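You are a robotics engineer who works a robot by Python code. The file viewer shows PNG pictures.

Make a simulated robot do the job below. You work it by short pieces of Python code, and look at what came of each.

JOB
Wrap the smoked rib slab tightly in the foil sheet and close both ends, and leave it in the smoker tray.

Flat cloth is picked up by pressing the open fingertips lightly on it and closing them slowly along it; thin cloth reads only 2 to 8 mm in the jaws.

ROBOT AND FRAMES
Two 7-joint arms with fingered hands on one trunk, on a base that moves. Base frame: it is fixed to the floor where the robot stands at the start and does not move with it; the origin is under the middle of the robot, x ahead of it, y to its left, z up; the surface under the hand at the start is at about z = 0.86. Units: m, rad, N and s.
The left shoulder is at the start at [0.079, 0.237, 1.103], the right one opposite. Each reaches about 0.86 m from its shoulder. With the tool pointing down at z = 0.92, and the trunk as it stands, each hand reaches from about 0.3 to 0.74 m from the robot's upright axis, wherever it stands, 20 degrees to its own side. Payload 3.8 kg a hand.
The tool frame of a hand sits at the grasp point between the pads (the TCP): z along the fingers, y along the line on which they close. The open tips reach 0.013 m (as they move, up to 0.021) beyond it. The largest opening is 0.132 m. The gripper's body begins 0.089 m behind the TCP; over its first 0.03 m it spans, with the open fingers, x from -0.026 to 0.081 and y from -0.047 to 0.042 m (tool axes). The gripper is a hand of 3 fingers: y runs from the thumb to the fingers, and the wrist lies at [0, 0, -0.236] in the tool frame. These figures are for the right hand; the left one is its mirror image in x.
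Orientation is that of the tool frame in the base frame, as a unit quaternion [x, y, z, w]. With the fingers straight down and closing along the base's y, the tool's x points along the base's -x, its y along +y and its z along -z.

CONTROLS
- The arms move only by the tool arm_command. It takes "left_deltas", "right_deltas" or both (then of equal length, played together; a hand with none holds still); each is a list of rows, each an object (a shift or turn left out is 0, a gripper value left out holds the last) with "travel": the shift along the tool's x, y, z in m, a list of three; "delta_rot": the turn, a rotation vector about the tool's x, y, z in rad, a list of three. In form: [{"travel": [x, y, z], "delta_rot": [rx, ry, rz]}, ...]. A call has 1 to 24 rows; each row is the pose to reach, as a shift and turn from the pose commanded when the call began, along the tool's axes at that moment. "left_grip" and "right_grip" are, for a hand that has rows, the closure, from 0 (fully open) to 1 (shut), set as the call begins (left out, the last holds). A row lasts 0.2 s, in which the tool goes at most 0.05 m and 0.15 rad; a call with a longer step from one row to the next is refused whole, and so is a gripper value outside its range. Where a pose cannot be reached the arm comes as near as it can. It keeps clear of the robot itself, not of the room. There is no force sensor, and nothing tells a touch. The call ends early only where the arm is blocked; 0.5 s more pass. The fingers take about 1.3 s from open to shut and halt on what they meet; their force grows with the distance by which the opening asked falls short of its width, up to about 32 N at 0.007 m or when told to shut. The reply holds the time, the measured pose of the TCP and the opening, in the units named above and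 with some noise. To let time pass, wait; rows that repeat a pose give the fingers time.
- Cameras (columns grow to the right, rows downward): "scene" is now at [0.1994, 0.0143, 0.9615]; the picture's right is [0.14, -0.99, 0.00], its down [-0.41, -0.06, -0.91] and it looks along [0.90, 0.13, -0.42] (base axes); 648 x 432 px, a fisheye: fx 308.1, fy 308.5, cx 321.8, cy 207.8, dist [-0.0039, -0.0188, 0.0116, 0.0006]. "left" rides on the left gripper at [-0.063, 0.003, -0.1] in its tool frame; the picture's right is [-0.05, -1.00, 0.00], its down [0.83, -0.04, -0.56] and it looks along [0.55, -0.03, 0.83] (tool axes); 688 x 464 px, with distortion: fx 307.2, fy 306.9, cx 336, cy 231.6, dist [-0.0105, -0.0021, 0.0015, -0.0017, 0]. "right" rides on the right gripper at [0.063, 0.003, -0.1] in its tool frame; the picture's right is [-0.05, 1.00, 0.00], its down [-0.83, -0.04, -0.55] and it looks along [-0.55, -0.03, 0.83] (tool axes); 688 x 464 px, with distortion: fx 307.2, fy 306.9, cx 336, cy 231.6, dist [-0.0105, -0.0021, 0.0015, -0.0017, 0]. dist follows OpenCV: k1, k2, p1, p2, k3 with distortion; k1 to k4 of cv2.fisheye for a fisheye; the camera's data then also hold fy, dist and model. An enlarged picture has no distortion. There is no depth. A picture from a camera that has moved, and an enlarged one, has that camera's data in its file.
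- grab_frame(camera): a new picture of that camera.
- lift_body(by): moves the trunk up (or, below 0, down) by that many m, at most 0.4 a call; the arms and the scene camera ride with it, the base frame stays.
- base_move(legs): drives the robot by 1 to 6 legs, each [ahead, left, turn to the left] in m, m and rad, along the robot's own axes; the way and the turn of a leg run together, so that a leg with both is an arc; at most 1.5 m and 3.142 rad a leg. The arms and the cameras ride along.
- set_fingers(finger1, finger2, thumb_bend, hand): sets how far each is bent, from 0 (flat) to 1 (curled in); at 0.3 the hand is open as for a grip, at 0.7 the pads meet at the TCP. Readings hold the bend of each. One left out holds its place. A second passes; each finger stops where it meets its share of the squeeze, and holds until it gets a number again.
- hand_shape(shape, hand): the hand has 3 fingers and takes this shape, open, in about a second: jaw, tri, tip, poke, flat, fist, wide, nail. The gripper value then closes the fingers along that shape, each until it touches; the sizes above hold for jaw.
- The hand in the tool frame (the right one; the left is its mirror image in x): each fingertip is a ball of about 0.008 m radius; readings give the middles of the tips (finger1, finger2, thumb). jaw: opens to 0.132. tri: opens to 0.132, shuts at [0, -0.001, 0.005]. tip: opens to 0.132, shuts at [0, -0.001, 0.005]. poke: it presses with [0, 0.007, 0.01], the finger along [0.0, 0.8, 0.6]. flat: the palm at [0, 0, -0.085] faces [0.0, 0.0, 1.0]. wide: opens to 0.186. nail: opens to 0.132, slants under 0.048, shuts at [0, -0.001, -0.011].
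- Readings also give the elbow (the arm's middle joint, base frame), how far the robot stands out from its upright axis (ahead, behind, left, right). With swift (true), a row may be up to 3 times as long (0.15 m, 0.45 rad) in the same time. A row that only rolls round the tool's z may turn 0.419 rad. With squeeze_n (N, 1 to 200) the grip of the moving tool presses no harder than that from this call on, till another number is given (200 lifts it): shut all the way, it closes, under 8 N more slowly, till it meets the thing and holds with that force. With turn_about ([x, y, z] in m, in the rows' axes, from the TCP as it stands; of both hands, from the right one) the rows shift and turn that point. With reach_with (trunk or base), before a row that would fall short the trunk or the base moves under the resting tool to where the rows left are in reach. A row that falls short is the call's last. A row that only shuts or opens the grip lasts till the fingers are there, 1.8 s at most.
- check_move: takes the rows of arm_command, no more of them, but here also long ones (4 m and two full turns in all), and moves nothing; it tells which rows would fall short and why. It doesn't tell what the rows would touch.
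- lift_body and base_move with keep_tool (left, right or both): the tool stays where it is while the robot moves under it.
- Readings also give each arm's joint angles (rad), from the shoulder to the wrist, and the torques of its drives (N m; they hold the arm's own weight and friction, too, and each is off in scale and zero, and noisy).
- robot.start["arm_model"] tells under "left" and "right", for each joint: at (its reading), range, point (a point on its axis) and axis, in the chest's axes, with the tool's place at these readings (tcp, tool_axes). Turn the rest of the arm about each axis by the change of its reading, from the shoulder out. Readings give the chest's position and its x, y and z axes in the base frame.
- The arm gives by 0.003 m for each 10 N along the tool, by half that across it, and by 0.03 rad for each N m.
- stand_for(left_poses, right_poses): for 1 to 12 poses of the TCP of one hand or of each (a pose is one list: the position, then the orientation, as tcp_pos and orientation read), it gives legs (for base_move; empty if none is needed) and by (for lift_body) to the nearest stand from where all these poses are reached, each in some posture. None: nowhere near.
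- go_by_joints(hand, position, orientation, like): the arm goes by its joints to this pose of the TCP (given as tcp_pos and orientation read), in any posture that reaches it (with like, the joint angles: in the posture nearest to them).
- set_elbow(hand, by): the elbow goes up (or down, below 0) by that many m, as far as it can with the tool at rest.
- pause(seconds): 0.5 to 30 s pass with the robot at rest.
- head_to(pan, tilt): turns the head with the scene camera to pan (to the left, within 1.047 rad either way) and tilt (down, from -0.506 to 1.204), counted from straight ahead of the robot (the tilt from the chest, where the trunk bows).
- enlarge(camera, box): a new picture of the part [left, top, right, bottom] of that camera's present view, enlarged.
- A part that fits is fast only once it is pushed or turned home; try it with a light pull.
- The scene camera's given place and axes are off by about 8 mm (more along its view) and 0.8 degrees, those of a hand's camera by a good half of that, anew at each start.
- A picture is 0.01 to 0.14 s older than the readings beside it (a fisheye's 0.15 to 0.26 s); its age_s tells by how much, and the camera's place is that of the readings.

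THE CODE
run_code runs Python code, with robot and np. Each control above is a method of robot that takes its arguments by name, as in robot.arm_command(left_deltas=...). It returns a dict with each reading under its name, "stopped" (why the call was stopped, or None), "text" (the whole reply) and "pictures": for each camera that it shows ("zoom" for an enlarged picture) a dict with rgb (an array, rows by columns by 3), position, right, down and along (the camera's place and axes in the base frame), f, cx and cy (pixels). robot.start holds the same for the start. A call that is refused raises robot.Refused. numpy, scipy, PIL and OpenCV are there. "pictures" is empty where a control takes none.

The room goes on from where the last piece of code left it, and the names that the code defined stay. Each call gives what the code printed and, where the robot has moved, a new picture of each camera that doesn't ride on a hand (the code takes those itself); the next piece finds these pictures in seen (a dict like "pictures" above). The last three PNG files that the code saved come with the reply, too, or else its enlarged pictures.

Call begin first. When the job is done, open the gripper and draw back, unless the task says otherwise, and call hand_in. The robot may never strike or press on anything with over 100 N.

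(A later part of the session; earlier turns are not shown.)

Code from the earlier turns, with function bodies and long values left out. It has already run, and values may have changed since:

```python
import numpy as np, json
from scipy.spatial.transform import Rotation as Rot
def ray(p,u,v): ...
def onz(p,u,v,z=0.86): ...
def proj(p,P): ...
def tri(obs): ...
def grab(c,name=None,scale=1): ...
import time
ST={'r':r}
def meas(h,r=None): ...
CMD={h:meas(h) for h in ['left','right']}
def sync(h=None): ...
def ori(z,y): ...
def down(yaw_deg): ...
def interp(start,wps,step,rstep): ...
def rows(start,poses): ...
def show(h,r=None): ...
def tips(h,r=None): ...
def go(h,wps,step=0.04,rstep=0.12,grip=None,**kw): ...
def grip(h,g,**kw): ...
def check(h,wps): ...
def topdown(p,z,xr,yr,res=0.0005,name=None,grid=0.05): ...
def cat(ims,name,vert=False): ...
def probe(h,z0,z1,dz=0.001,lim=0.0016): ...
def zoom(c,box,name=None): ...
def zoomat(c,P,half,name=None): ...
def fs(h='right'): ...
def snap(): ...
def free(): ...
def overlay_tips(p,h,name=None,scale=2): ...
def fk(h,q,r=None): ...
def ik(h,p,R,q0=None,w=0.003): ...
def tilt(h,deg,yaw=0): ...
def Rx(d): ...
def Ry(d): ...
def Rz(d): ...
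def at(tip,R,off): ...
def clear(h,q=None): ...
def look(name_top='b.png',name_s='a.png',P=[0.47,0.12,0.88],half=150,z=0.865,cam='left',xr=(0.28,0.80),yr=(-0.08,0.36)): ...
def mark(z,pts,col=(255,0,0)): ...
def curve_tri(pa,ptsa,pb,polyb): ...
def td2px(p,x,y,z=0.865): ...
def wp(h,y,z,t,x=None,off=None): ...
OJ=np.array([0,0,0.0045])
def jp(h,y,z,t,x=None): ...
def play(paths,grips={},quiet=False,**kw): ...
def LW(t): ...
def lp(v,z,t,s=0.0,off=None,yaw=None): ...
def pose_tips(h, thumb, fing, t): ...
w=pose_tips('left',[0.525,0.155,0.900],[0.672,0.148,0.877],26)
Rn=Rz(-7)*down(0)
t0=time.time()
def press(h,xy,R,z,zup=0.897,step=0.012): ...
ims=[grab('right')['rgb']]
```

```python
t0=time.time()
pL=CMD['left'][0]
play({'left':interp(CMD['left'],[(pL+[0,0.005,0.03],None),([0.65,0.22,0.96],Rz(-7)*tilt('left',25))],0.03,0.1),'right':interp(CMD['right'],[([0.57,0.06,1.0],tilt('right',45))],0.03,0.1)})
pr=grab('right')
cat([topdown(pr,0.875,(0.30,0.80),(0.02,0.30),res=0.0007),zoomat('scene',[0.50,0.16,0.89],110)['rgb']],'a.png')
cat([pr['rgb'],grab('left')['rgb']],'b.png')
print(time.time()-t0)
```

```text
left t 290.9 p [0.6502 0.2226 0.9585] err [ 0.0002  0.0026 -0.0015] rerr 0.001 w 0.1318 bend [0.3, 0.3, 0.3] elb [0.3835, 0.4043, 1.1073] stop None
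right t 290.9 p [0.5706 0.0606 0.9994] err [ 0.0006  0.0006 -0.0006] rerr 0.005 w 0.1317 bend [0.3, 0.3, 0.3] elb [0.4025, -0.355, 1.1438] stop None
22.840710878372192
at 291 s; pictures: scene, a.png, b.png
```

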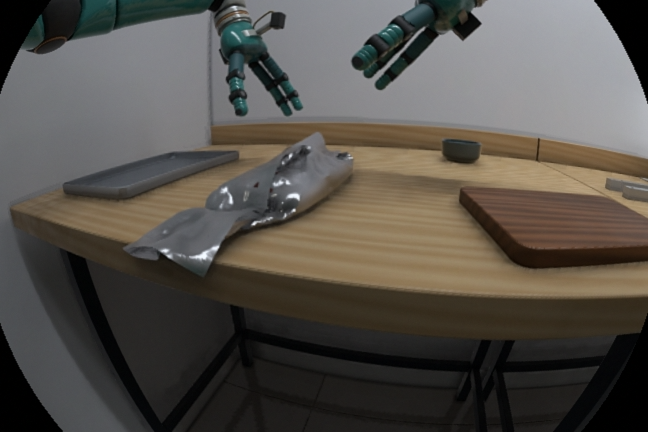

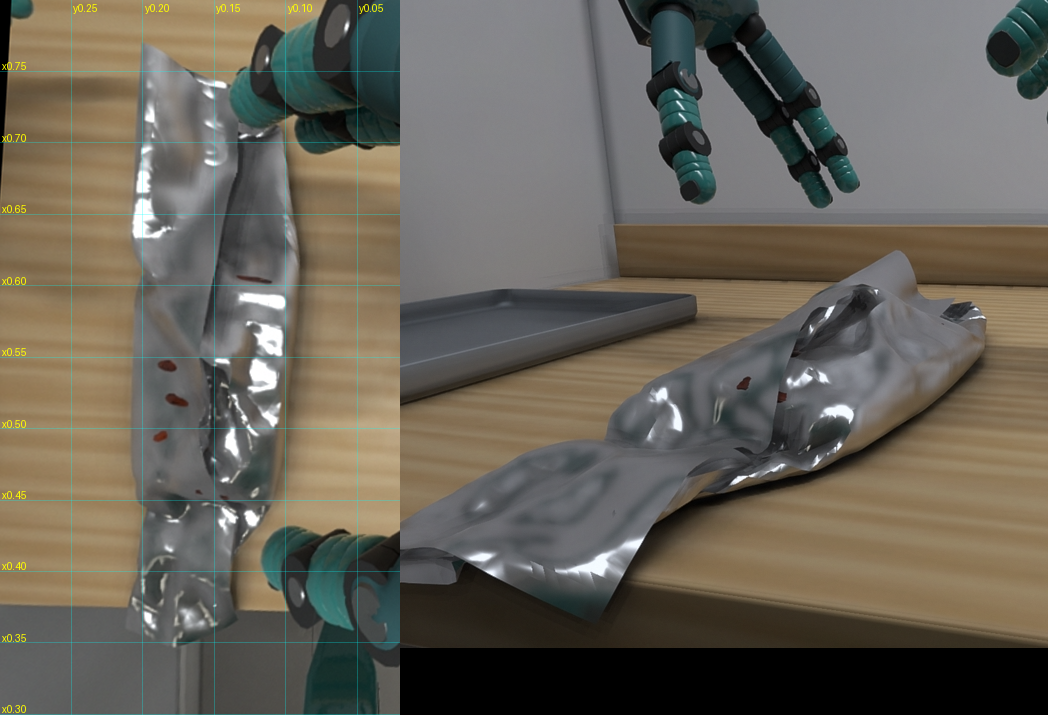

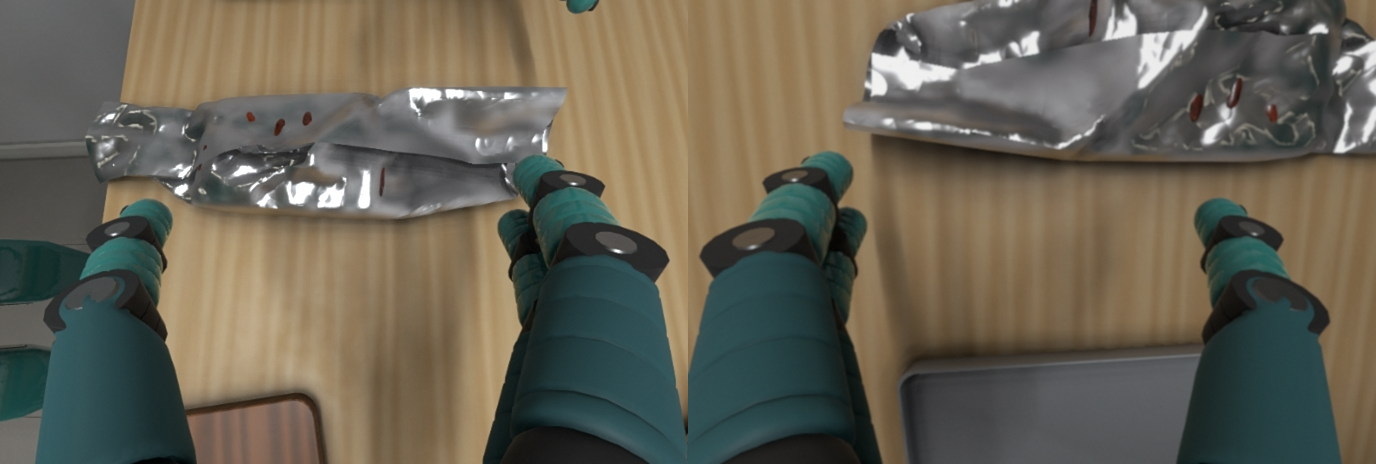

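```python
t0=time.time()
go('right',[([0.52,0.0,1.0],tilt('right',55))],step=0.04)
Rf=Rz(-7)*Ry(-2)*tilt('left',12)
check('left',[([0.672,0.18,0.93],Rf),([0.672,0.172,0.878],Rf),([0.672,0.13,0.878],Rf)])
go('left',[([0.672,0.182,0.93],Rf)],grip=0.62,step=0.02)
go('left',[([0.672,0.178,0.90],Rf),([0.672,0.174,0.8775],Rf)],step=0.01);print(tips('left'))
ims=[grab('left')['rgb']]
press('left',[0.668,0.135],Rf,0.878)
ims.append(grab('left')['rgb']);cat(ims,'b.png')
cat([zoomat('scene',[0.52,0.16,0.89],110)['rgb'],grab('right')['rgb']],'a.png')
print(time.time()-t0)
```

```text
right t 291.7 p [0.5221 0.0008 0.9988] err [ 0.0021  0.0008 -0.0012] rerr 0.012 w 0.1318 bend [0.3, 0.3, 0.3] elb [0.3514, -0.4427, 1.115] stop None
every row is in reach
left fingertips at the last pose, as now bent (base frame): [[0.743, 0.108, 0.877], [0.746, 0.132, 0.872], [0.597, 0.139, 0.872]]
left t 292.7 p [0.6705 0.1833 0.9297] err [-0.0015  0.0013 -0.0003] rerr 0.005 w 0.0881 bend [0.46, 0.46, 0.41] elb [0.4041, 0.3606, 1.1088] stop None
left t 294.7 p [0.6714 0.1751 0.8775] err [-0.0006  0.0011  0.    ] rerr 0.003 w 0.0493 bend [0.55, 0.55, 0.55] elb [0.4044, 0.3615, 1.083] stop None
[[0.7013 0.1586 0.8762]
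 [0.7058 0.1819 0.8707]
 [0.6378 0.1789 0.8725]]
left tips [[0.6988, 0.1185, 0.8777], [0.7017, 0.1417, 0.8723], [0.6326, 0.1396, 0.8737]] err 0.0011
52.4914984703064
at 297 s; pictures: scene, b.png, a.png
```

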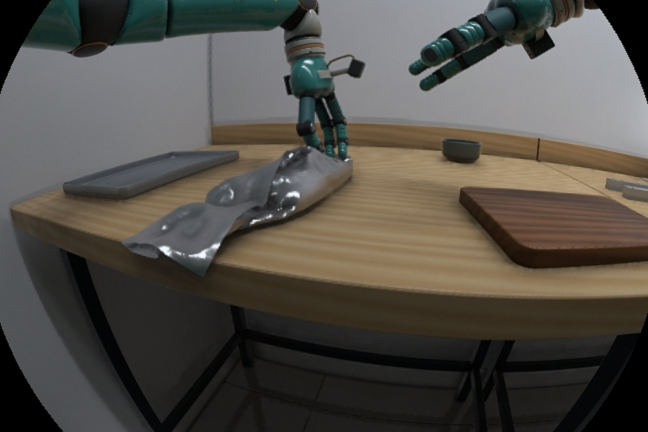

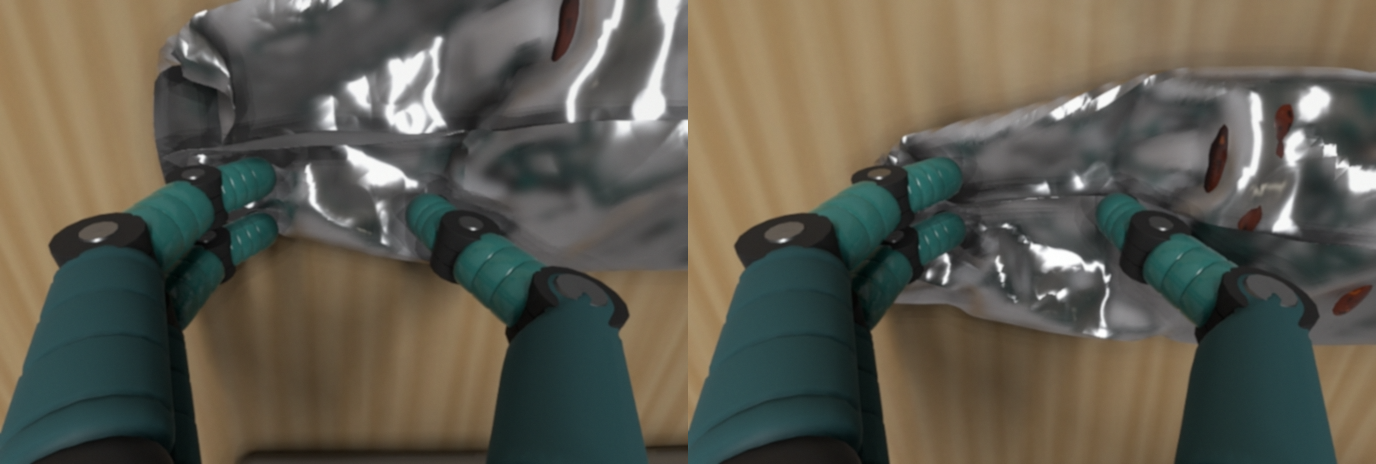

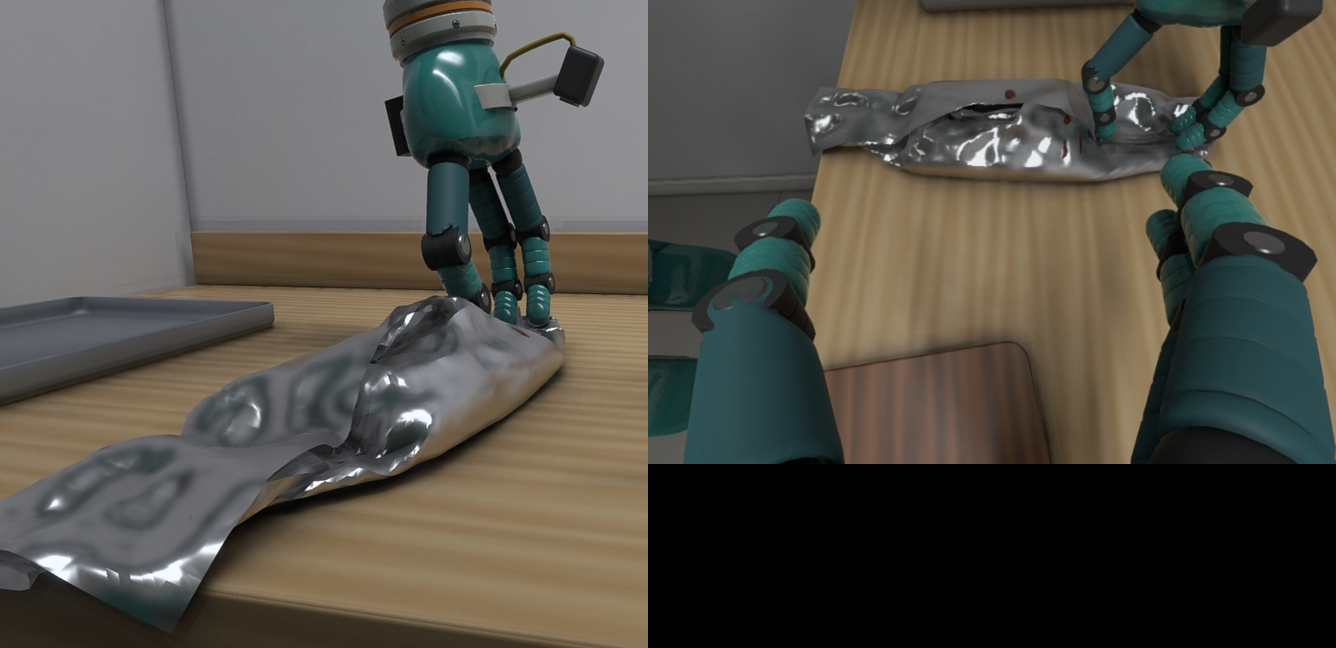

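```python
t0=time.time()
go('left',[([0.668,0.14,0.92],None),([0.55,0.17,0.975],tilt('left',34))],step=0.035,grip=0.0)
pl=grab('left');pr=grab('right')
cat([topdown(pl,0.892,(0.38,0.70),(0.06,0.25),res=0.0004,grid=0.02),topdown(pl,0.868,(0.38,0.70),(0.06,0.25),res=0.0004,grid=0.02)],'a.png')
cat([zoomat('right',[0.53,0.15,0.89],130)['rgb'],pl['rgb']],'b.png')
print(pl['position'],time.time()-t0)
```

```text
left t 298.4 p [0.5496 0.1689 0.9751] err [-0.0004 -0.0011  0.0001] rerr 0.004 w 0.1309 bend [0.3, 0.3, 0.3] elb [0.3185, 0.478, 1.1019] stop None
[0.5526 0.1728 1.0945] 18.49237871170044
at 298 s; pictures: scene, a.png, b.png
```

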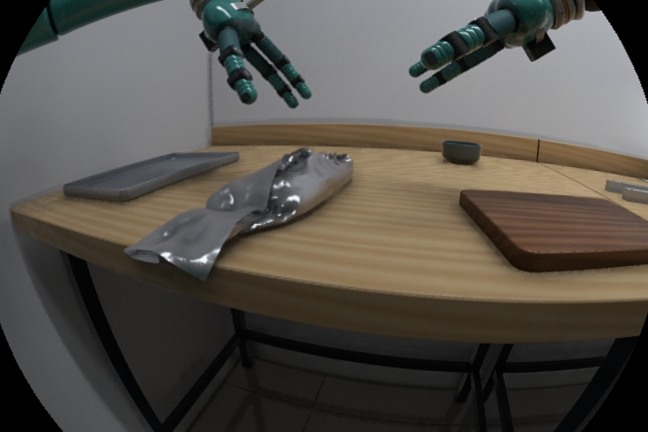

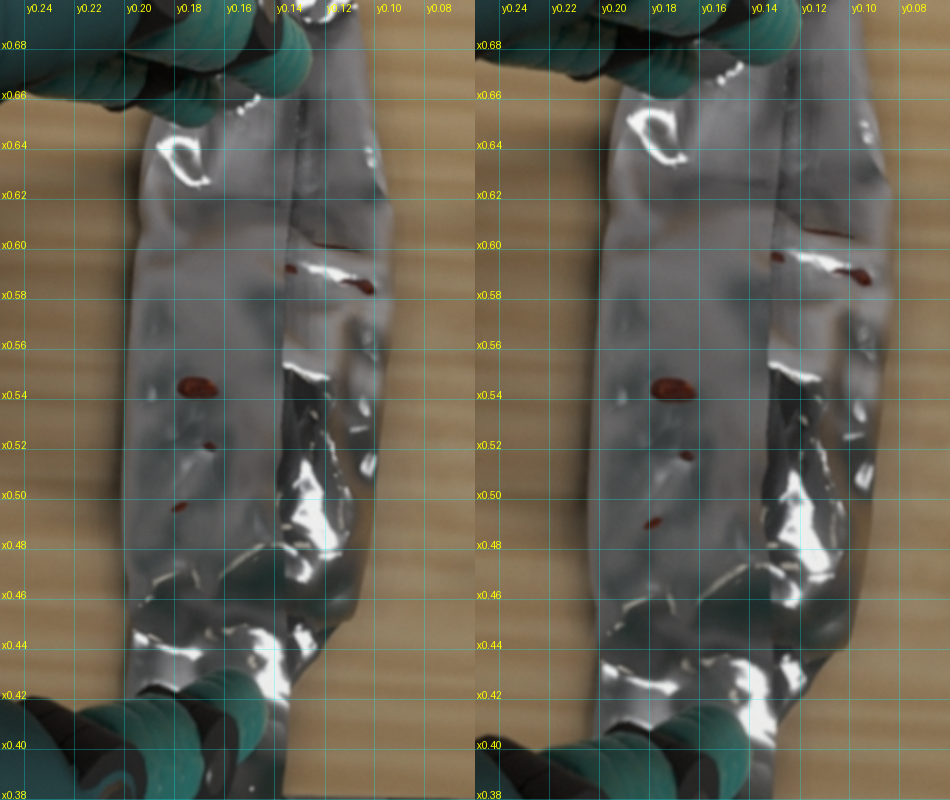

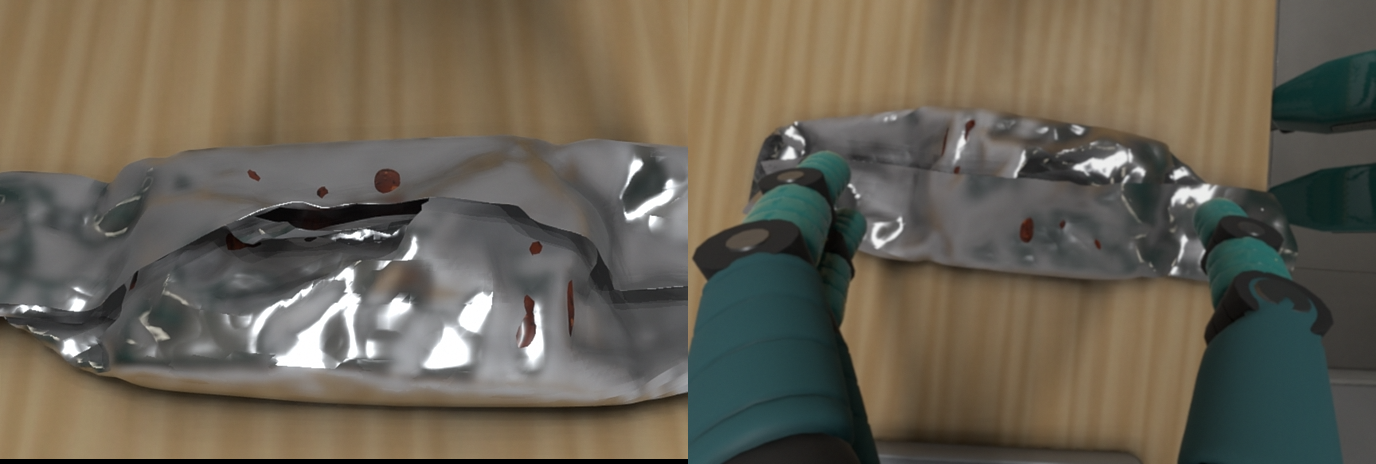

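```python
t0=time.time()
Rf=Rz(-5)*tilt('left',3)
go('left',[([0.535,0.148,0.93],Rf)],grip=0.68,step=0.015,rstep=0.12)
go('left',[([0.535,0.146,0.912],Rf),([0.535,0.144,0.9025],Rf)],step=0.006);print(tips('left'),ST['r']['left_joint torques'])
ims=[zoomat('right',[0.53,0.15,0.89],130)['rgb']]
go('left',[([0.535,0.144,0.93],Rf),([0.545,0.17,0.97],Rz(45)*tilt('left',5))],step=0.03,rstep=0.14,grip=0.0)
ims.append(zoomat('right',[0.53,0.15,0.89],130)['rgb']);cat(ims,'b.png')
print(time.time()-t0)
```

```text
left t 299.8 p [0.5353 0.147  0.9299] err [ 0.0003 -0.001  -0.0001] rerr 0.007 w 0.0613 bend [0.54, 0.55, 0.47] elb [0.3762, 0.4098, 1.1154] stop None
left t 301.6 p [0.5342 0.1452 0.9052] err [-0.0008  0.0012  0.0027] rerr 0.009 w 0.0428 bend [0.57, 0.58, 0.57] elb [0.3769, 0.4105, 1.1045] stop None
[[0.5624 0.1305 0.9013]
 [0.5625 0.1547 0.8995]
 [0.5049 0.1469 0.9006]] [14.77, 4.55, 3.63, -0.61, 0.28, -0.14, 0.07]
left t 304.1 p [0.5434 0.1703 0.9711] err [-0.0016  0.0003  0.0011] rerr 0.007 w 0.1315 bend [0.3, 0.3, 0.29] elb [0.3622, 0.4218, 1.141] stop None
56.64712381362915
at 304 s; pictures: scene, b.png
```

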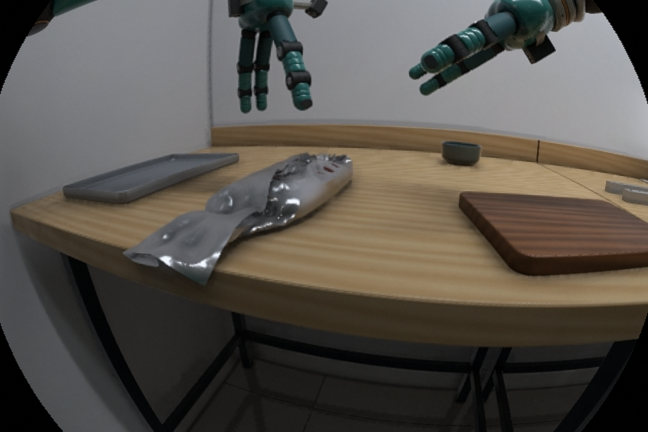

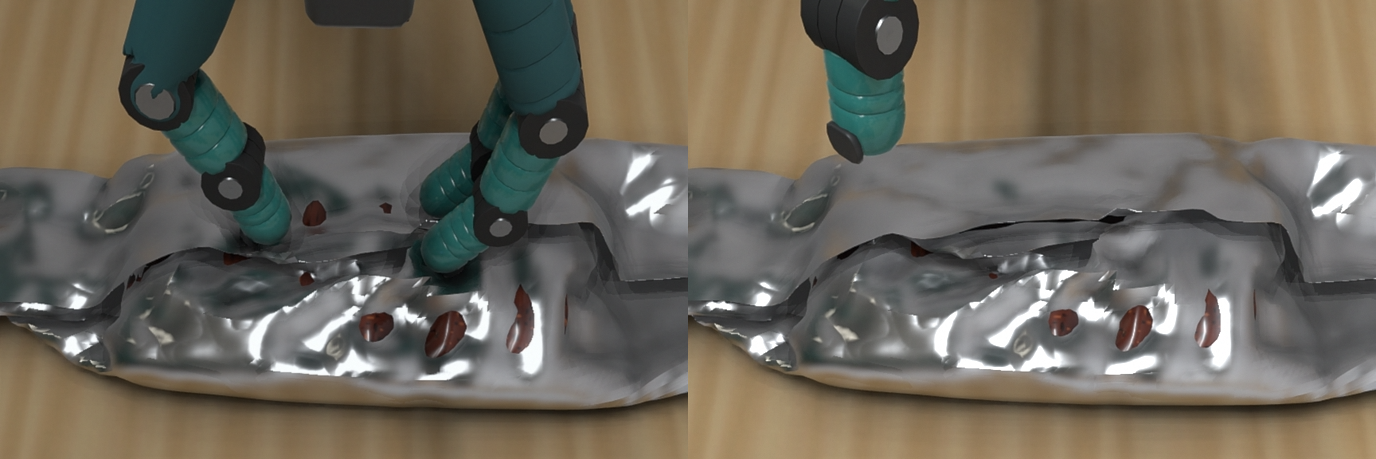

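```python
t0=time.time()
Rg=Rz(-5)*Ry(12)*down(90)
print(Rg.as_matrix()[:,2])
G=np.array([0.533,0.149,0.8735])
def gp(P,R): return at(P,R,OJ)
go('left',[gp(G+[0,0,0.06],Rg)],step=0.03,rstep=0.145)
ims=[grab('left')['rgb']]
go('left',[gp(G+[0,0,0.02],Rg),gp(G,Rg)],step=0.012);print(tips('left'))
ims.append(grab('left')['rgb']);cat(ims,'b.png')
zoomat('scene',[0.52,0.15,0.89],100,'a.png')
print(time.time()-t0)
```

```text
[-0.2071  0.0181 -0.9781]
left t 305.8 p [0.5342 0.149  0.937 ] err [ 0.0003  0.0001 -0.0009] rerr 0.009 w 0.1315 bend [0.3, 0.3, 0.29] elb [0.3977, 0.3744, 1.1331] stop None
left t 307.4 p [0.5327 0.1489 0.8776] err [-0.0012 -0.     -0.0003] rerr 0.006 w 0.1315 bend [0.3, 0.3, 0.29] elb [0.3958, 0.3765, 1.1043] stop None
[[0.5495 0.2213 0.8706]
 [0.5256 0.2232 0.876 ]
 [0.5253 0.0739 0.8733]]
14.339569091796875
at 307 s; pictures: scene, b.png, a.png
```

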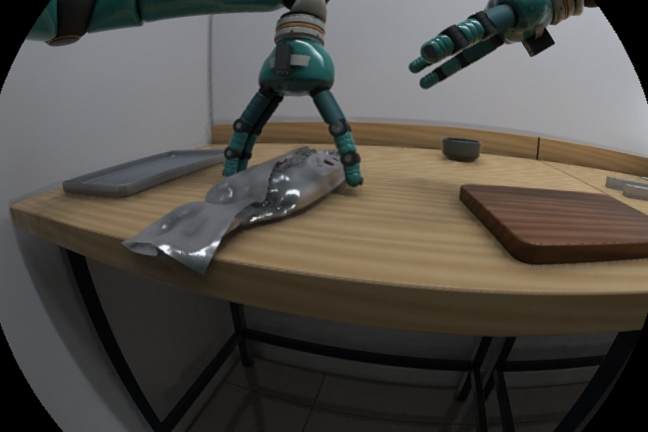

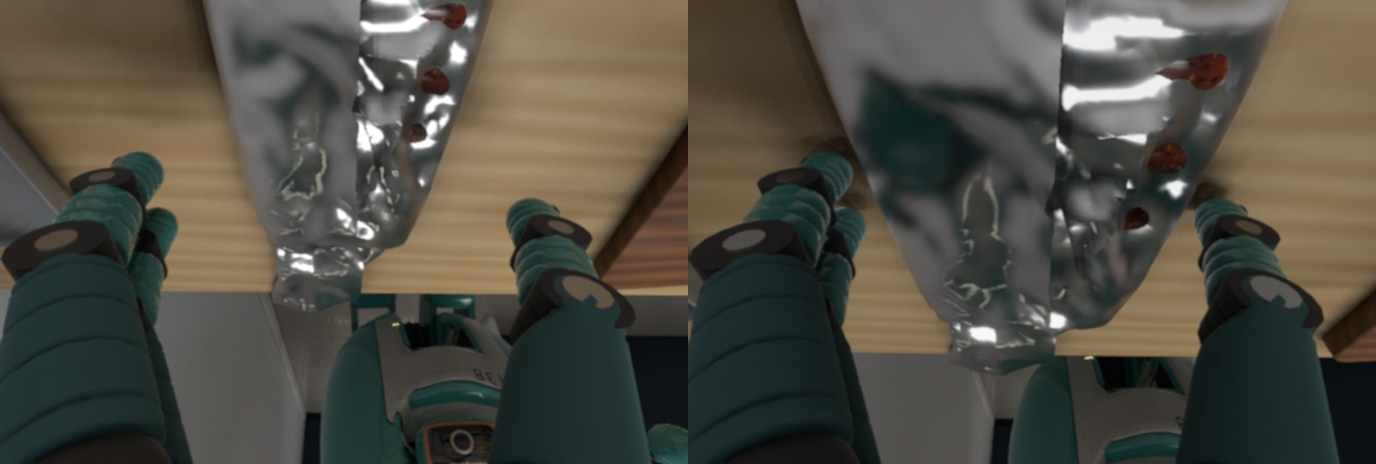

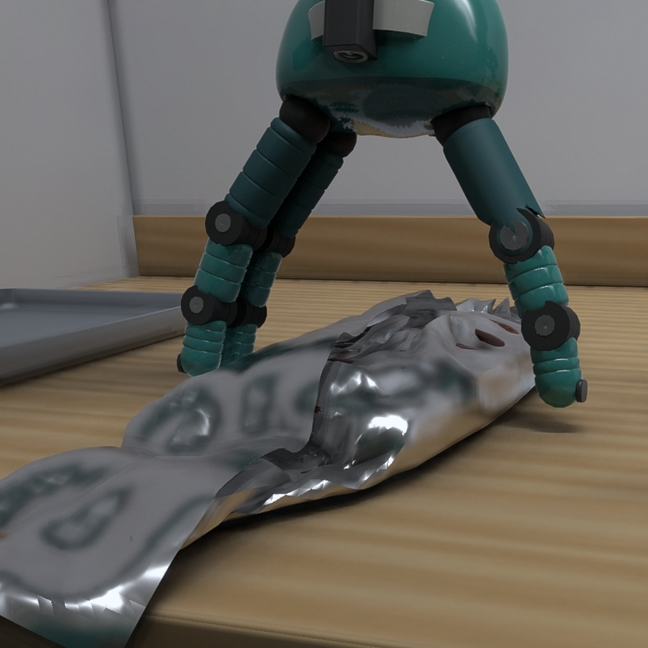

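```python
t0=time.time()
grip('left',0.7,squeeze_n=14);fs('left')
ims=[grab('left')['rgb']]
go('left',[gp(G+[0,0,0.04],Rg)],step=0.012);fs('left')
ims.append(grab('left')['rgb']);cat(ims,'b.png')
cat([zoomat('scene',[0.52,0.15,0.91],120)['rgb'],grab('right')['rgb']],'a.png')
print(time.time()-t0)
```

```text
left t 308.7 p [0.5327 0.1489 0.8779] err [-0.0012 -0.     -0.    ] rerr 0.006 w 0.0773 bend [0.49, 0.48, 0.44] elb [0.3958, 0.3765, 1.1043] stop None
jaw 0.0773 [0.49, 0.48, 0.44] [[-0.0115, 0.0417, 0.0045], [0.012, 0.0432, 0.0063], [-0.0002, -0.0562, 0.0039]] None
left t 310.2 p [0.5328 0.1498 0.9185] err [-0.0011  0.0009  0.0006] rerr 0.006 w 0.0761 bend [0.49, 0.48, 0.45] elb [0.3923, 0.3748, 1.1217] stop None
jaw 0.0761 [0.49, 0.48, 0.45] [[-0.0117, 0.0436, 0.0054], [0.0126, 0.0459, 0.0041], [0.0001, -0.054, 0.0038]] None
39.66177177429199
at 310 s; pictures: scene, b.png, a.png
```

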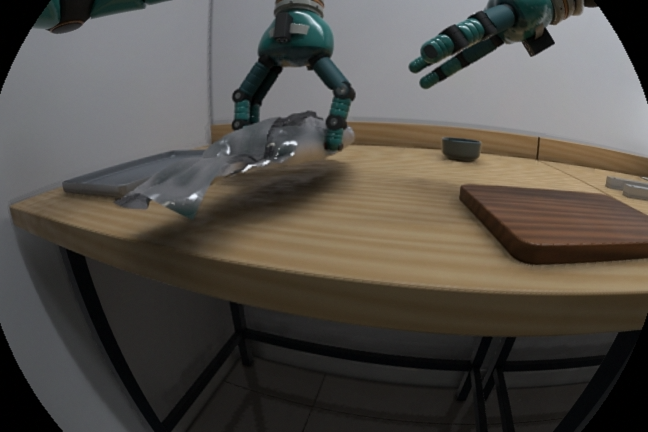

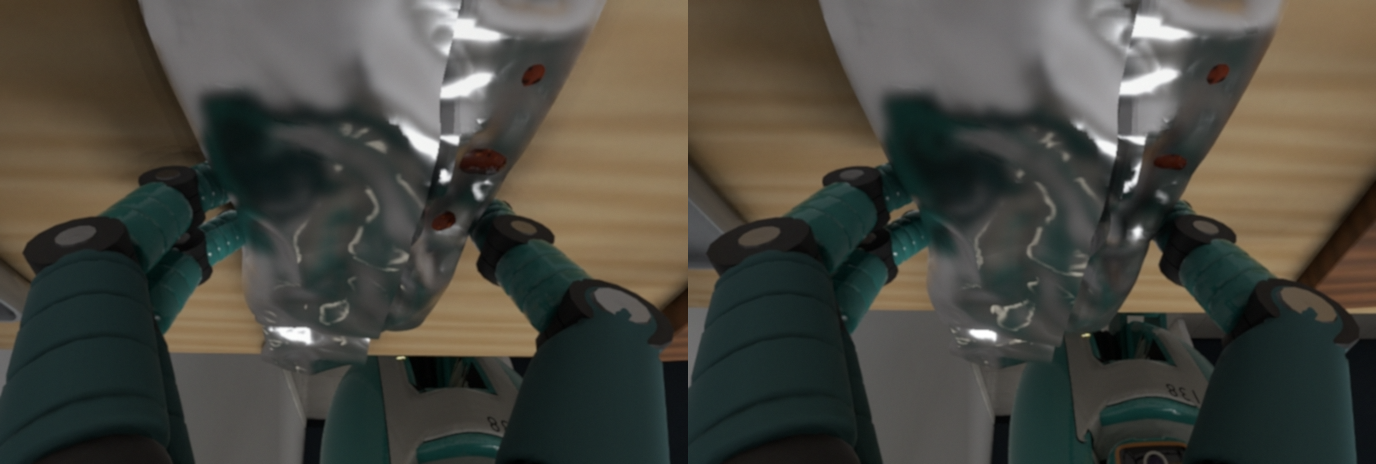

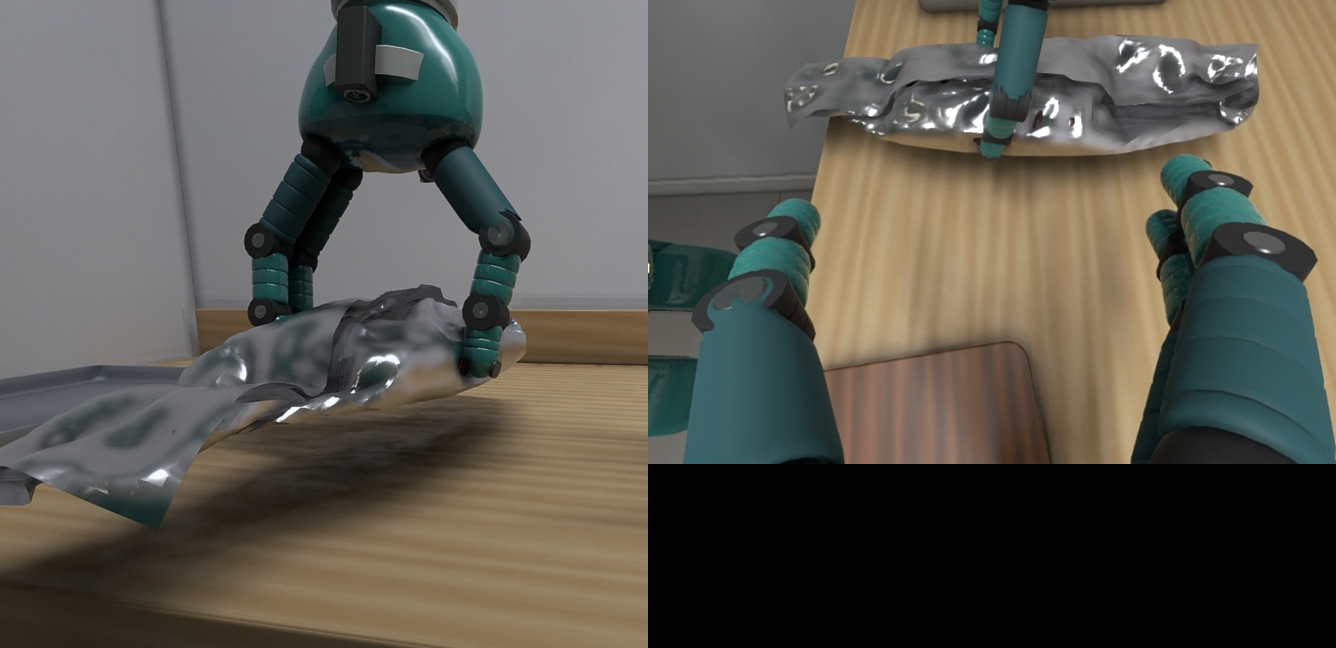

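```python
t0=time.time()
Rg2=Rz(90)*Ry(12)*down(90)
G2=np.array([0.615,0.105,0.8735])
wl=[gp(G+[0.02,0,0.06],Rg),gp(G2+[-0.02,0.02,0.06],Rz(45)*Ry(12)*down(90)),gp(G2+[0,0,0.055],Rg2)]
check('left',wl+[gp(G2,Rg2)])
play({'left':interp(CMD['left'],wl,0.025,0.1),'right':interp(CMD['right'],[([0.60,-0.10,0.99],tilt('right',45))],0.03,0.1)},{'right':0.7});fs('left');print(clear('right'))
pr=grab('right');pl=grab('left');cat([pr['rgb'],pl['rgb']],'b.png')
ps=zoomat('scene',[0.6,0.08,0.91],170,'a.png')
print(time.time()-t0)
```

```text
every row is in reach
left fingertips at the last pose, as now bent (base frame): [[0.572, 0.117, 0.87], [0.569, 0.094, 0.875], [0.668, 0.106, 0.874]]
left t 314.6 p [0.6144 0.1058 0.9337] err [-0.0006 -0.0001  0.0008] rerr 0.006 w 0.076 bend [0.49, 0.48, 0.46] elb [0.4014, 0.3603, 1.1326] stop None
right t 314.6 p [ 0.6003 -0.1014  0.989 ] err [ 0.0003 -0.0014 -0.001 ] rerr 0.002 w 0.0399 bend [0.58, 0.58, 0.58] elb [0.3558, -0.4402, 1.1263] stop None
jaw 0.076 [0.49, 0.48, 0.46] [[-0.0117, 0.0436, 0.0054], [0.0111, 0.0441, 0.0043], [0.0001, -0.054, 0.0038]] None
0.118
61.00053119659424
at 315 s; pictures: scene, b.png, a.png
```

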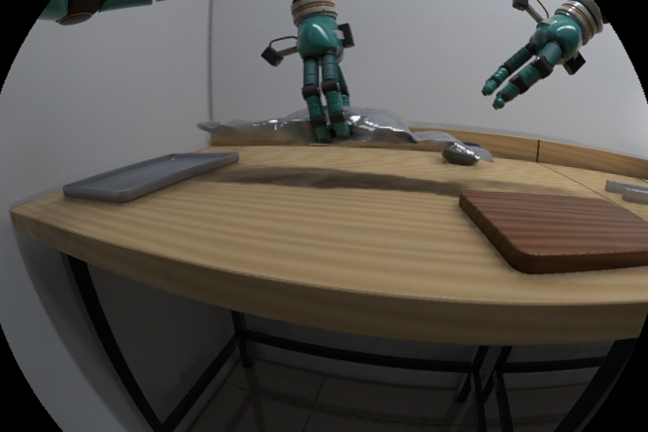

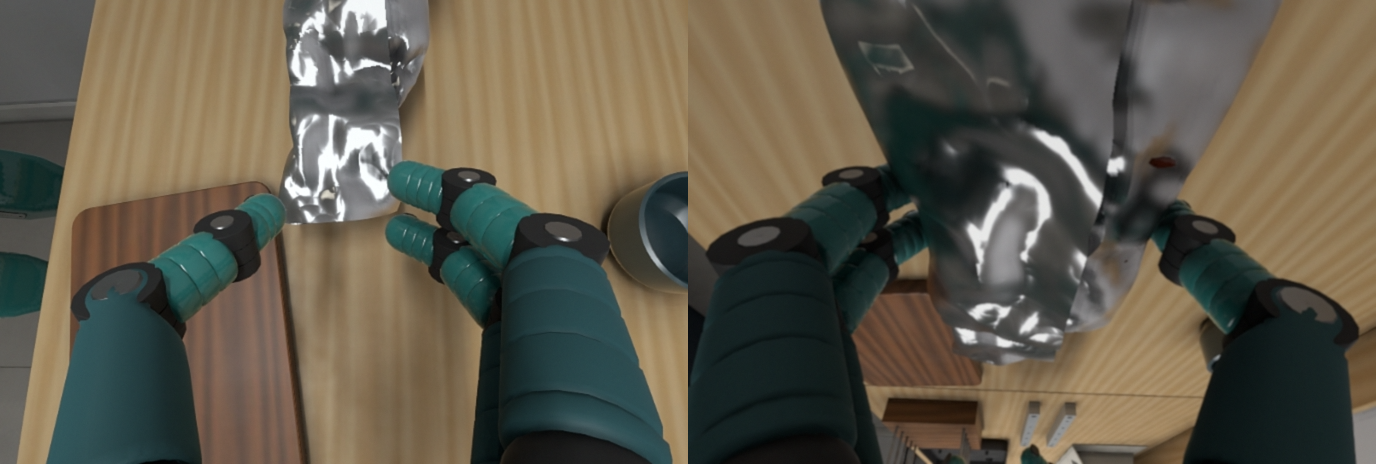

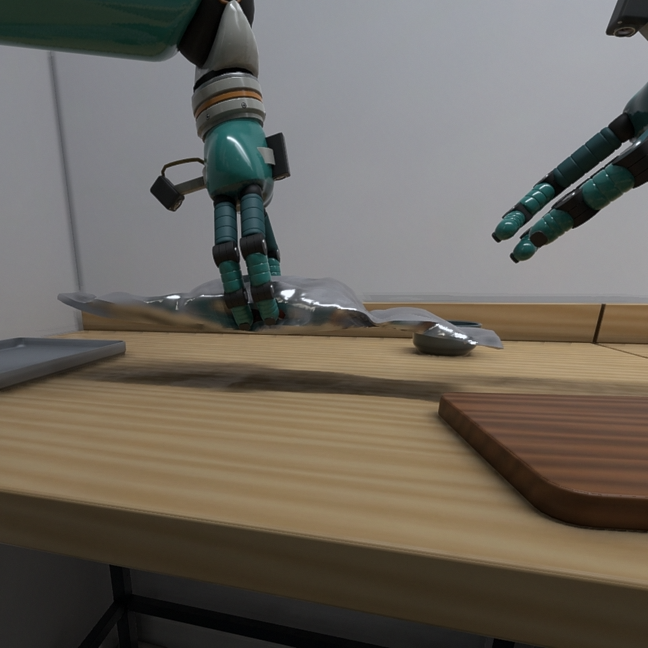

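```python
def sideview(p,x,yr,zr,res=0.0004,grid=0.02):
    # rectify onto the vertical plane x=const by swapping axes (X'=z, Y'=y, Z'=-x)
    M=np.array([[0,0,1],[0,1,0],[-1,0,0]],float);q=dict(p)
    for k in ('position','right','down','along'): q[k]=M@np.array(p[k])
    return topdown(q,-x,zr,yr,res=res,grid=grid)
a=sideview(ps,0.585,(-0.14,0.36),(0.85,1.0));b=topdown(pr,0.915,(0.52,0.70),(-0.14,0.08),res=0.0004,grid=0.02)
cat([a,b],'a.png',vert=True)
print(onz(pr,655,232,0.88))
```

```text
[ 0.8299 -0.0925  0.88  ]
at 315 s; pictures: a.png
```

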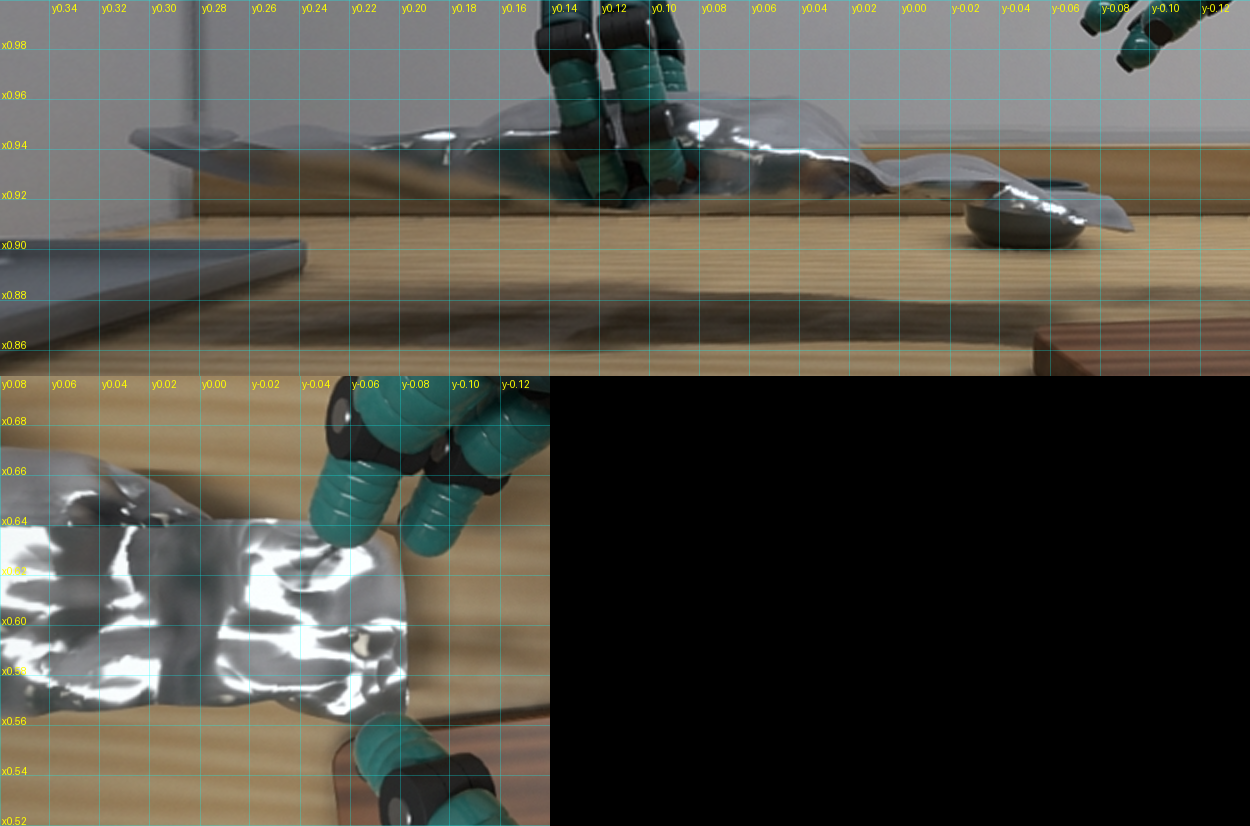

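```python
t0=time.time()
XT=0.604
def rp(y,z,t,x=None,pitch=-8): return at([XT if x is None else x,y,z],Ry(pitch)*tilt('right',t),OJ)
go('right',[rp(-0.115,0.92,50),rp(-0.11,0.880,50)],step=0.03,grip=0.76);print(clear('right'))
go('right',[rp(-0.05,0.880,50)],step=0.015)
go('left',[gp(G2+[0,0,0.012],Rg2),gp(G2+[0,0,-0.0005],Rg2)],step=0.012);fs('left')
ims=[sideview(zoomat('scene',[0.6,0.05,0.91],130),0.585,(-0.14,0.22),(0.85,1.0),res=0.0005)]
go('right',[rp(-0.047,0.895,50),rp(-0.038,0.912,50),rp(-0.018,0.928,48),rp(0.006,0.934,45)],step=0.011)
ims.append(sideview(zoomat('scene',[0.6,0.05,0.91],130),0.585,(-0.14,0.22),(0.85,1.0),res=0.0005));cat(ims,'a.png',vert=True)
cat([grab('right')['rgb'],grab('left')['rgb']],'b.png')
print(time.time()-t0)
```

```text
right t 316.0 p [ 0.6028 -0.1142  0.8852] err [-0.0008 -0.0008  0.0023] rerr 0.004 w 0.0315 bend [0.61, 0.6, 0.6] elb [0.3327, -0.463, 1.0648] stop None
0.045
right t 317.4 p [ 0.6043 -0.0537  0.8835] err [ 0.0007 -0.0003  0.0006] rerr 0.003 w 0.0316 bend [0.61, 0.6, 0.6] elb [0.3617, -0.4329, 1.065] stop None
left t 319.1 p [0.6147 0.1068 0.8782] err [-0.0003  0.0009  0.0008] rerr 0.006 w 0.076 bend [0.49, 0.48, 0.46] elb [0.402, 0.3655, 1.1156] stop None
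jaw 0.076 [0.49, 0.48, 0.46] [[-0.0117, 0.0436, 0.0054], [0.0111, 0.0441, 0.0043], [0.0001, -0.054, 0.0038]] None
right t 321.6 p [0.6033 0.0021 0.9382] err [-0.0003 -0.0007  0.001 ] rerr 0.002 w 0.0316 bend [0.61, 0.6, 0.6] elb [0.3851, -0.3947, 1.1127] stop None
92.73382258415222
at 322 s; pictures: scene, a.png, b.png
```

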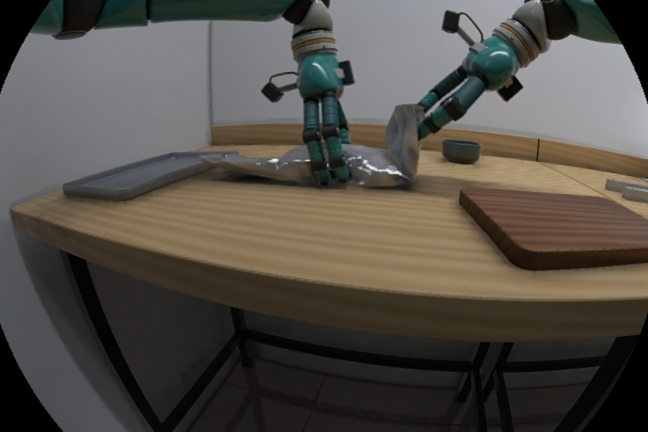

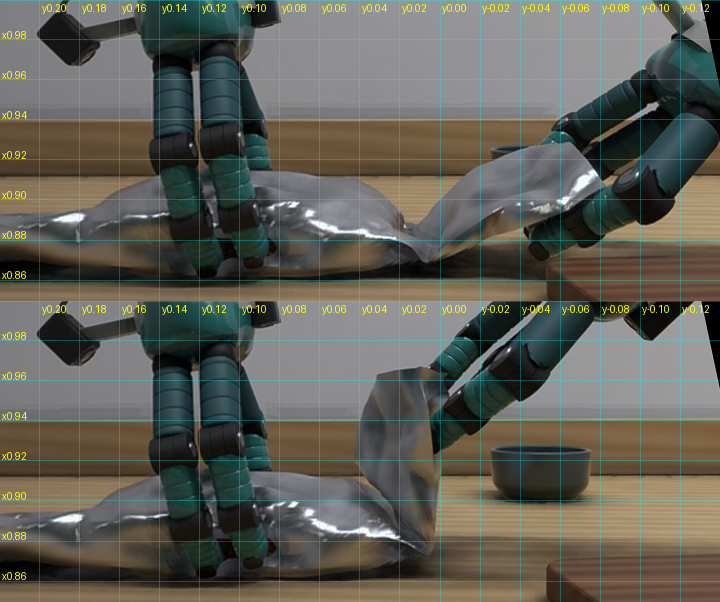

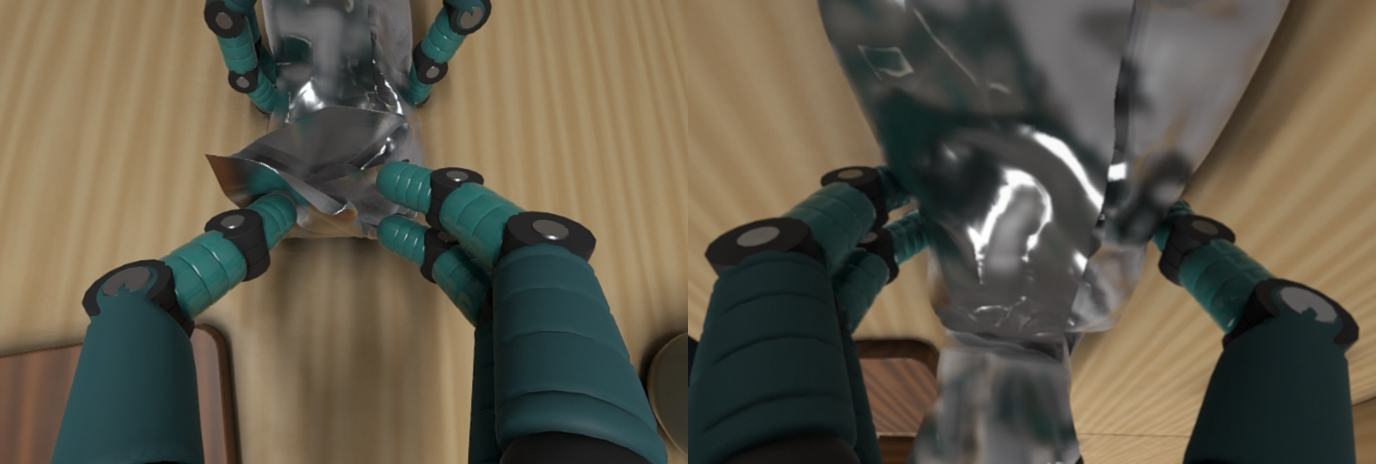

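```python
t0=time.time()
go('right',[rp(0.012,0.930,48),rp(0.034,0.927,48)],step=0.01);print(clear('right'))
ims=[sideview(zoomat('scene',[0.6,0.05,0.91],130),0.585,(-0.14,0.22),(0.85,1.0),res=0.0005)]
grip('left',0.1);fs('left')
go('left',[gp(G2+[0,0.03,0.03],Rg2),gp(G2+[0,0.13,0.09],Rg2)],step=0.035)
go('right',[rp(0.052,0.921,40),rp(0.064,0.913,28,pitch=-6)],step=0.007,rstep=0.08);print(tips('right'))
ims.append(sideview(zoomat('scene',[0.6,0.05,0.91],130),0.585,(-0.14,0.22),(0.85,1.0),res=0.0005));cat(ims,'a.png',vert=True)
cat([grab('right')['rgb'],grab('left')['rgb']],'b.png')
print(time.time()-t0)
```

```text
right t 323.0 p [0.6052 0.0299 0.9312] err [ 0.0016 -0.0008  0.0012] rerr 0.002 w 0.0316 bend [0.61, 0.6, 0.6] elb [0.3959, -0.3787, 1.0952] stop None
0.099
left t 324.2 p [0.6146 0.1062 0.8772] err [-0.0004  0.0003 -0.0002] rerr 0.006 w 0.1188 bend [0.34, 0.34, 0.34] elb [0.402, 0.3655, 1.1156] stop None
jaw 0.1188 [0.34, 0.34, 0.34] [[-0.012, 0.0683, 0.0052], [0.0114, 0.0669, 0.0057], [0.0, -0.0677, 0.004]] None
left t 326.0 p [0.6142 0.2364 0.9687] err [-0.0008  0.0005  0.0008] rerr 0.006 w 0.1188 bend [0.34, 0.34, 0.34] elb [0.3545, 0.4312, 1.1477] stop None
right t 327.5 p [0.6033 0.0617 0.9158] err [-0.0003 -0.0002 -0.0012] rerr 0.003 w 0.0316 bend [0.61, 0.6, 0.6] elb [0.4186, -0.2966, 1.1503] stop None
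[[0.6261 0.0742 0.9193]
 [0.6283 0.0527 0.9084]
 [0.5797 0.0637 0.9106]]
122.89682960510254
at 328 s; pictures: scene, a.png, b.png
```

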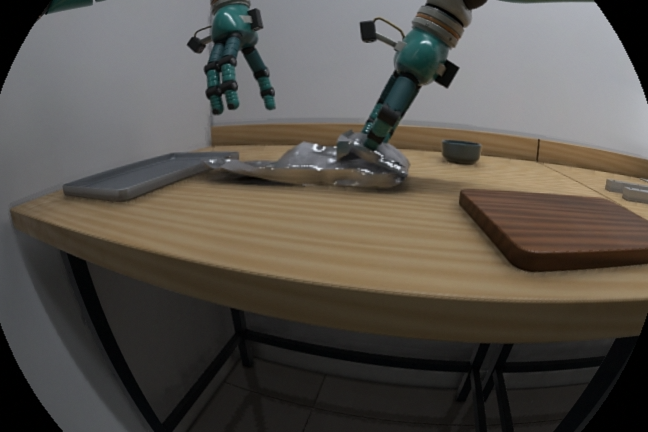

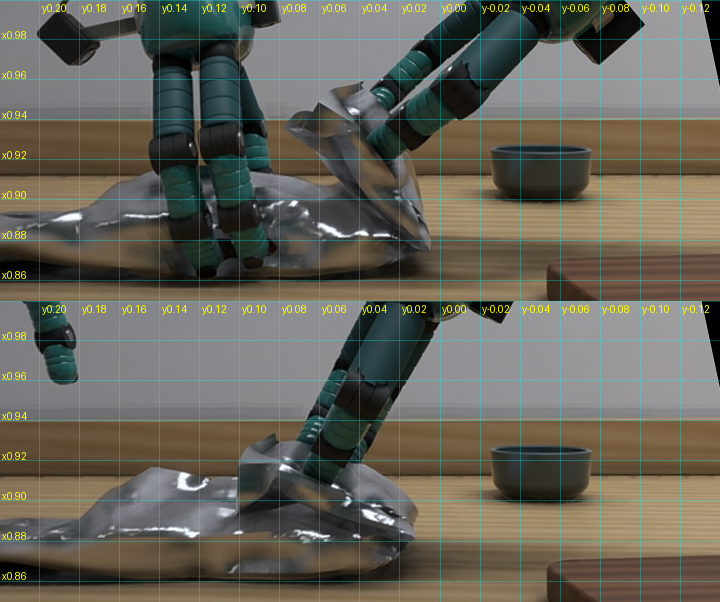

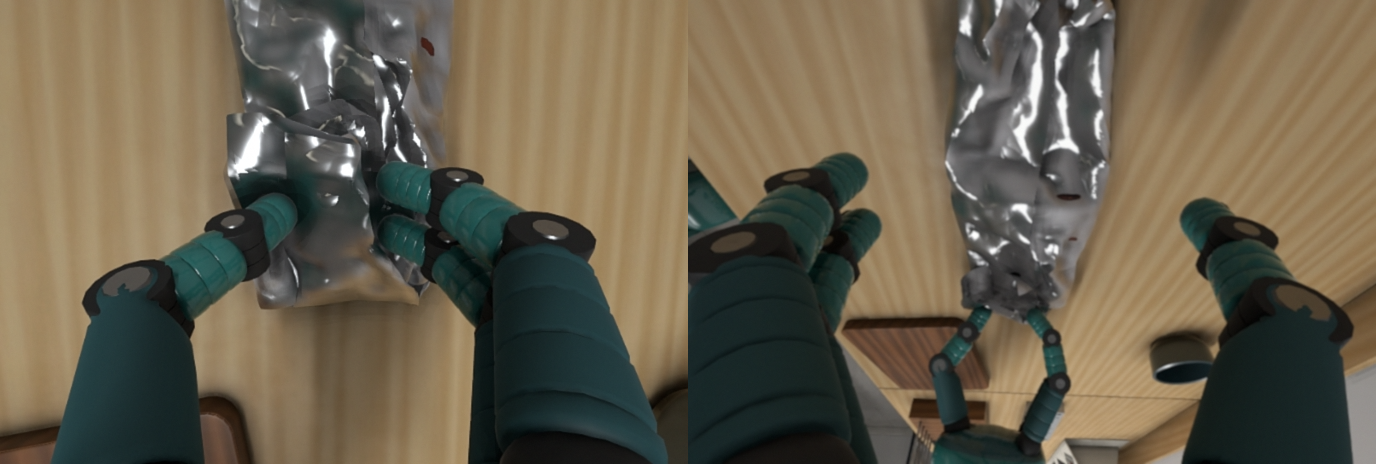

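```python
t0=time.time()
go('right',[rp(0.068,0.907,15,pitch=-3),rp(0.068,0.902,12,pitch=-3)],step=0.004,rstep=0.1);print(tips('right'),ST['r']['right_joint torques'])
go('right',[rp(0.06,0.925,15,x=0.602,pitch=-3),rp(0.022,0.925,15,x=0.602,pitch=-3)],step=0.02,quiet=True)
go('right',[rp(0.02,0.895,15,x=0.602,pitch=-3),rp(0.018,0.884,15,x=0.602,pitch=-3)],step=0.008);print(tips('right'),ST['r']['right_joint torques'])
ims=[sideview(zoomat('scene',[0.6,0.05,0.91],130),0.585,(-0.14,0.22),(0.85,1.0),res=0.0005)]
im2=[grab('right')['rgb']]
go('right',[rp(0.0,0.90,20,x=0.602,pitch=-3),rp(-0.02,0.96,35,x=0.602,pitch=-3)],step=0.02)
ims.append(sideview(zoomat('scene',[0.6,0.05,0.91],130),0.585,(-0.14,0.22),(0.85,1.0),res=0.0005));cat(ims,'a.png',vert=True)
cat(im2+[grab('right')['rgb']],'b.png')
print(time.time()-t0)
```

```text
right t 328.9 p [0.6041 0.0665 0.9059] err [ 0.0003 -0.0006 -0.0005] rerr 0.004 w 0.0326 bend [0.61, 0.6, 0.6] elb [0.4214, -0.2267, 1.1611] stop None
[[0.6272 0.0789 0.9048]
 [0.6286 0.0552 0.9001]
 [0.5794 0.0682 0.9005]] [14.89, 8.12, 5.77, -0.9, 0.11, 0.26, 0.04]
right t 331.9 p [0.603  0.0172 0.89  ] err [0.0012 0.0004 0.0017] rerr 0.007 w 0.0328 bend [0.61, 0.6, 0.6] elb [0.4174, -0.2861, 1.1579] stop None
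[[0.6261 0.0297 0.8896]
 [0.6275 0.0062 0.8836]
 [0.5783 0.0192 0.8847]] [12.42, 6.33, 5.42, -1.31, 0.14, 0.16, 0.04]
right t 334.3 p [ 0.6021 -0.0217  0.9619] err [ 0.0003  0.0009 -0.0018] rerr 0.003 w 0.0326 bend [0.6, 0.6, 0.6] elb [0.3925, -0.3773, 1.153] stop None
78.29212212562561
at 334 s; pictures: scene, a.png, b.png
```

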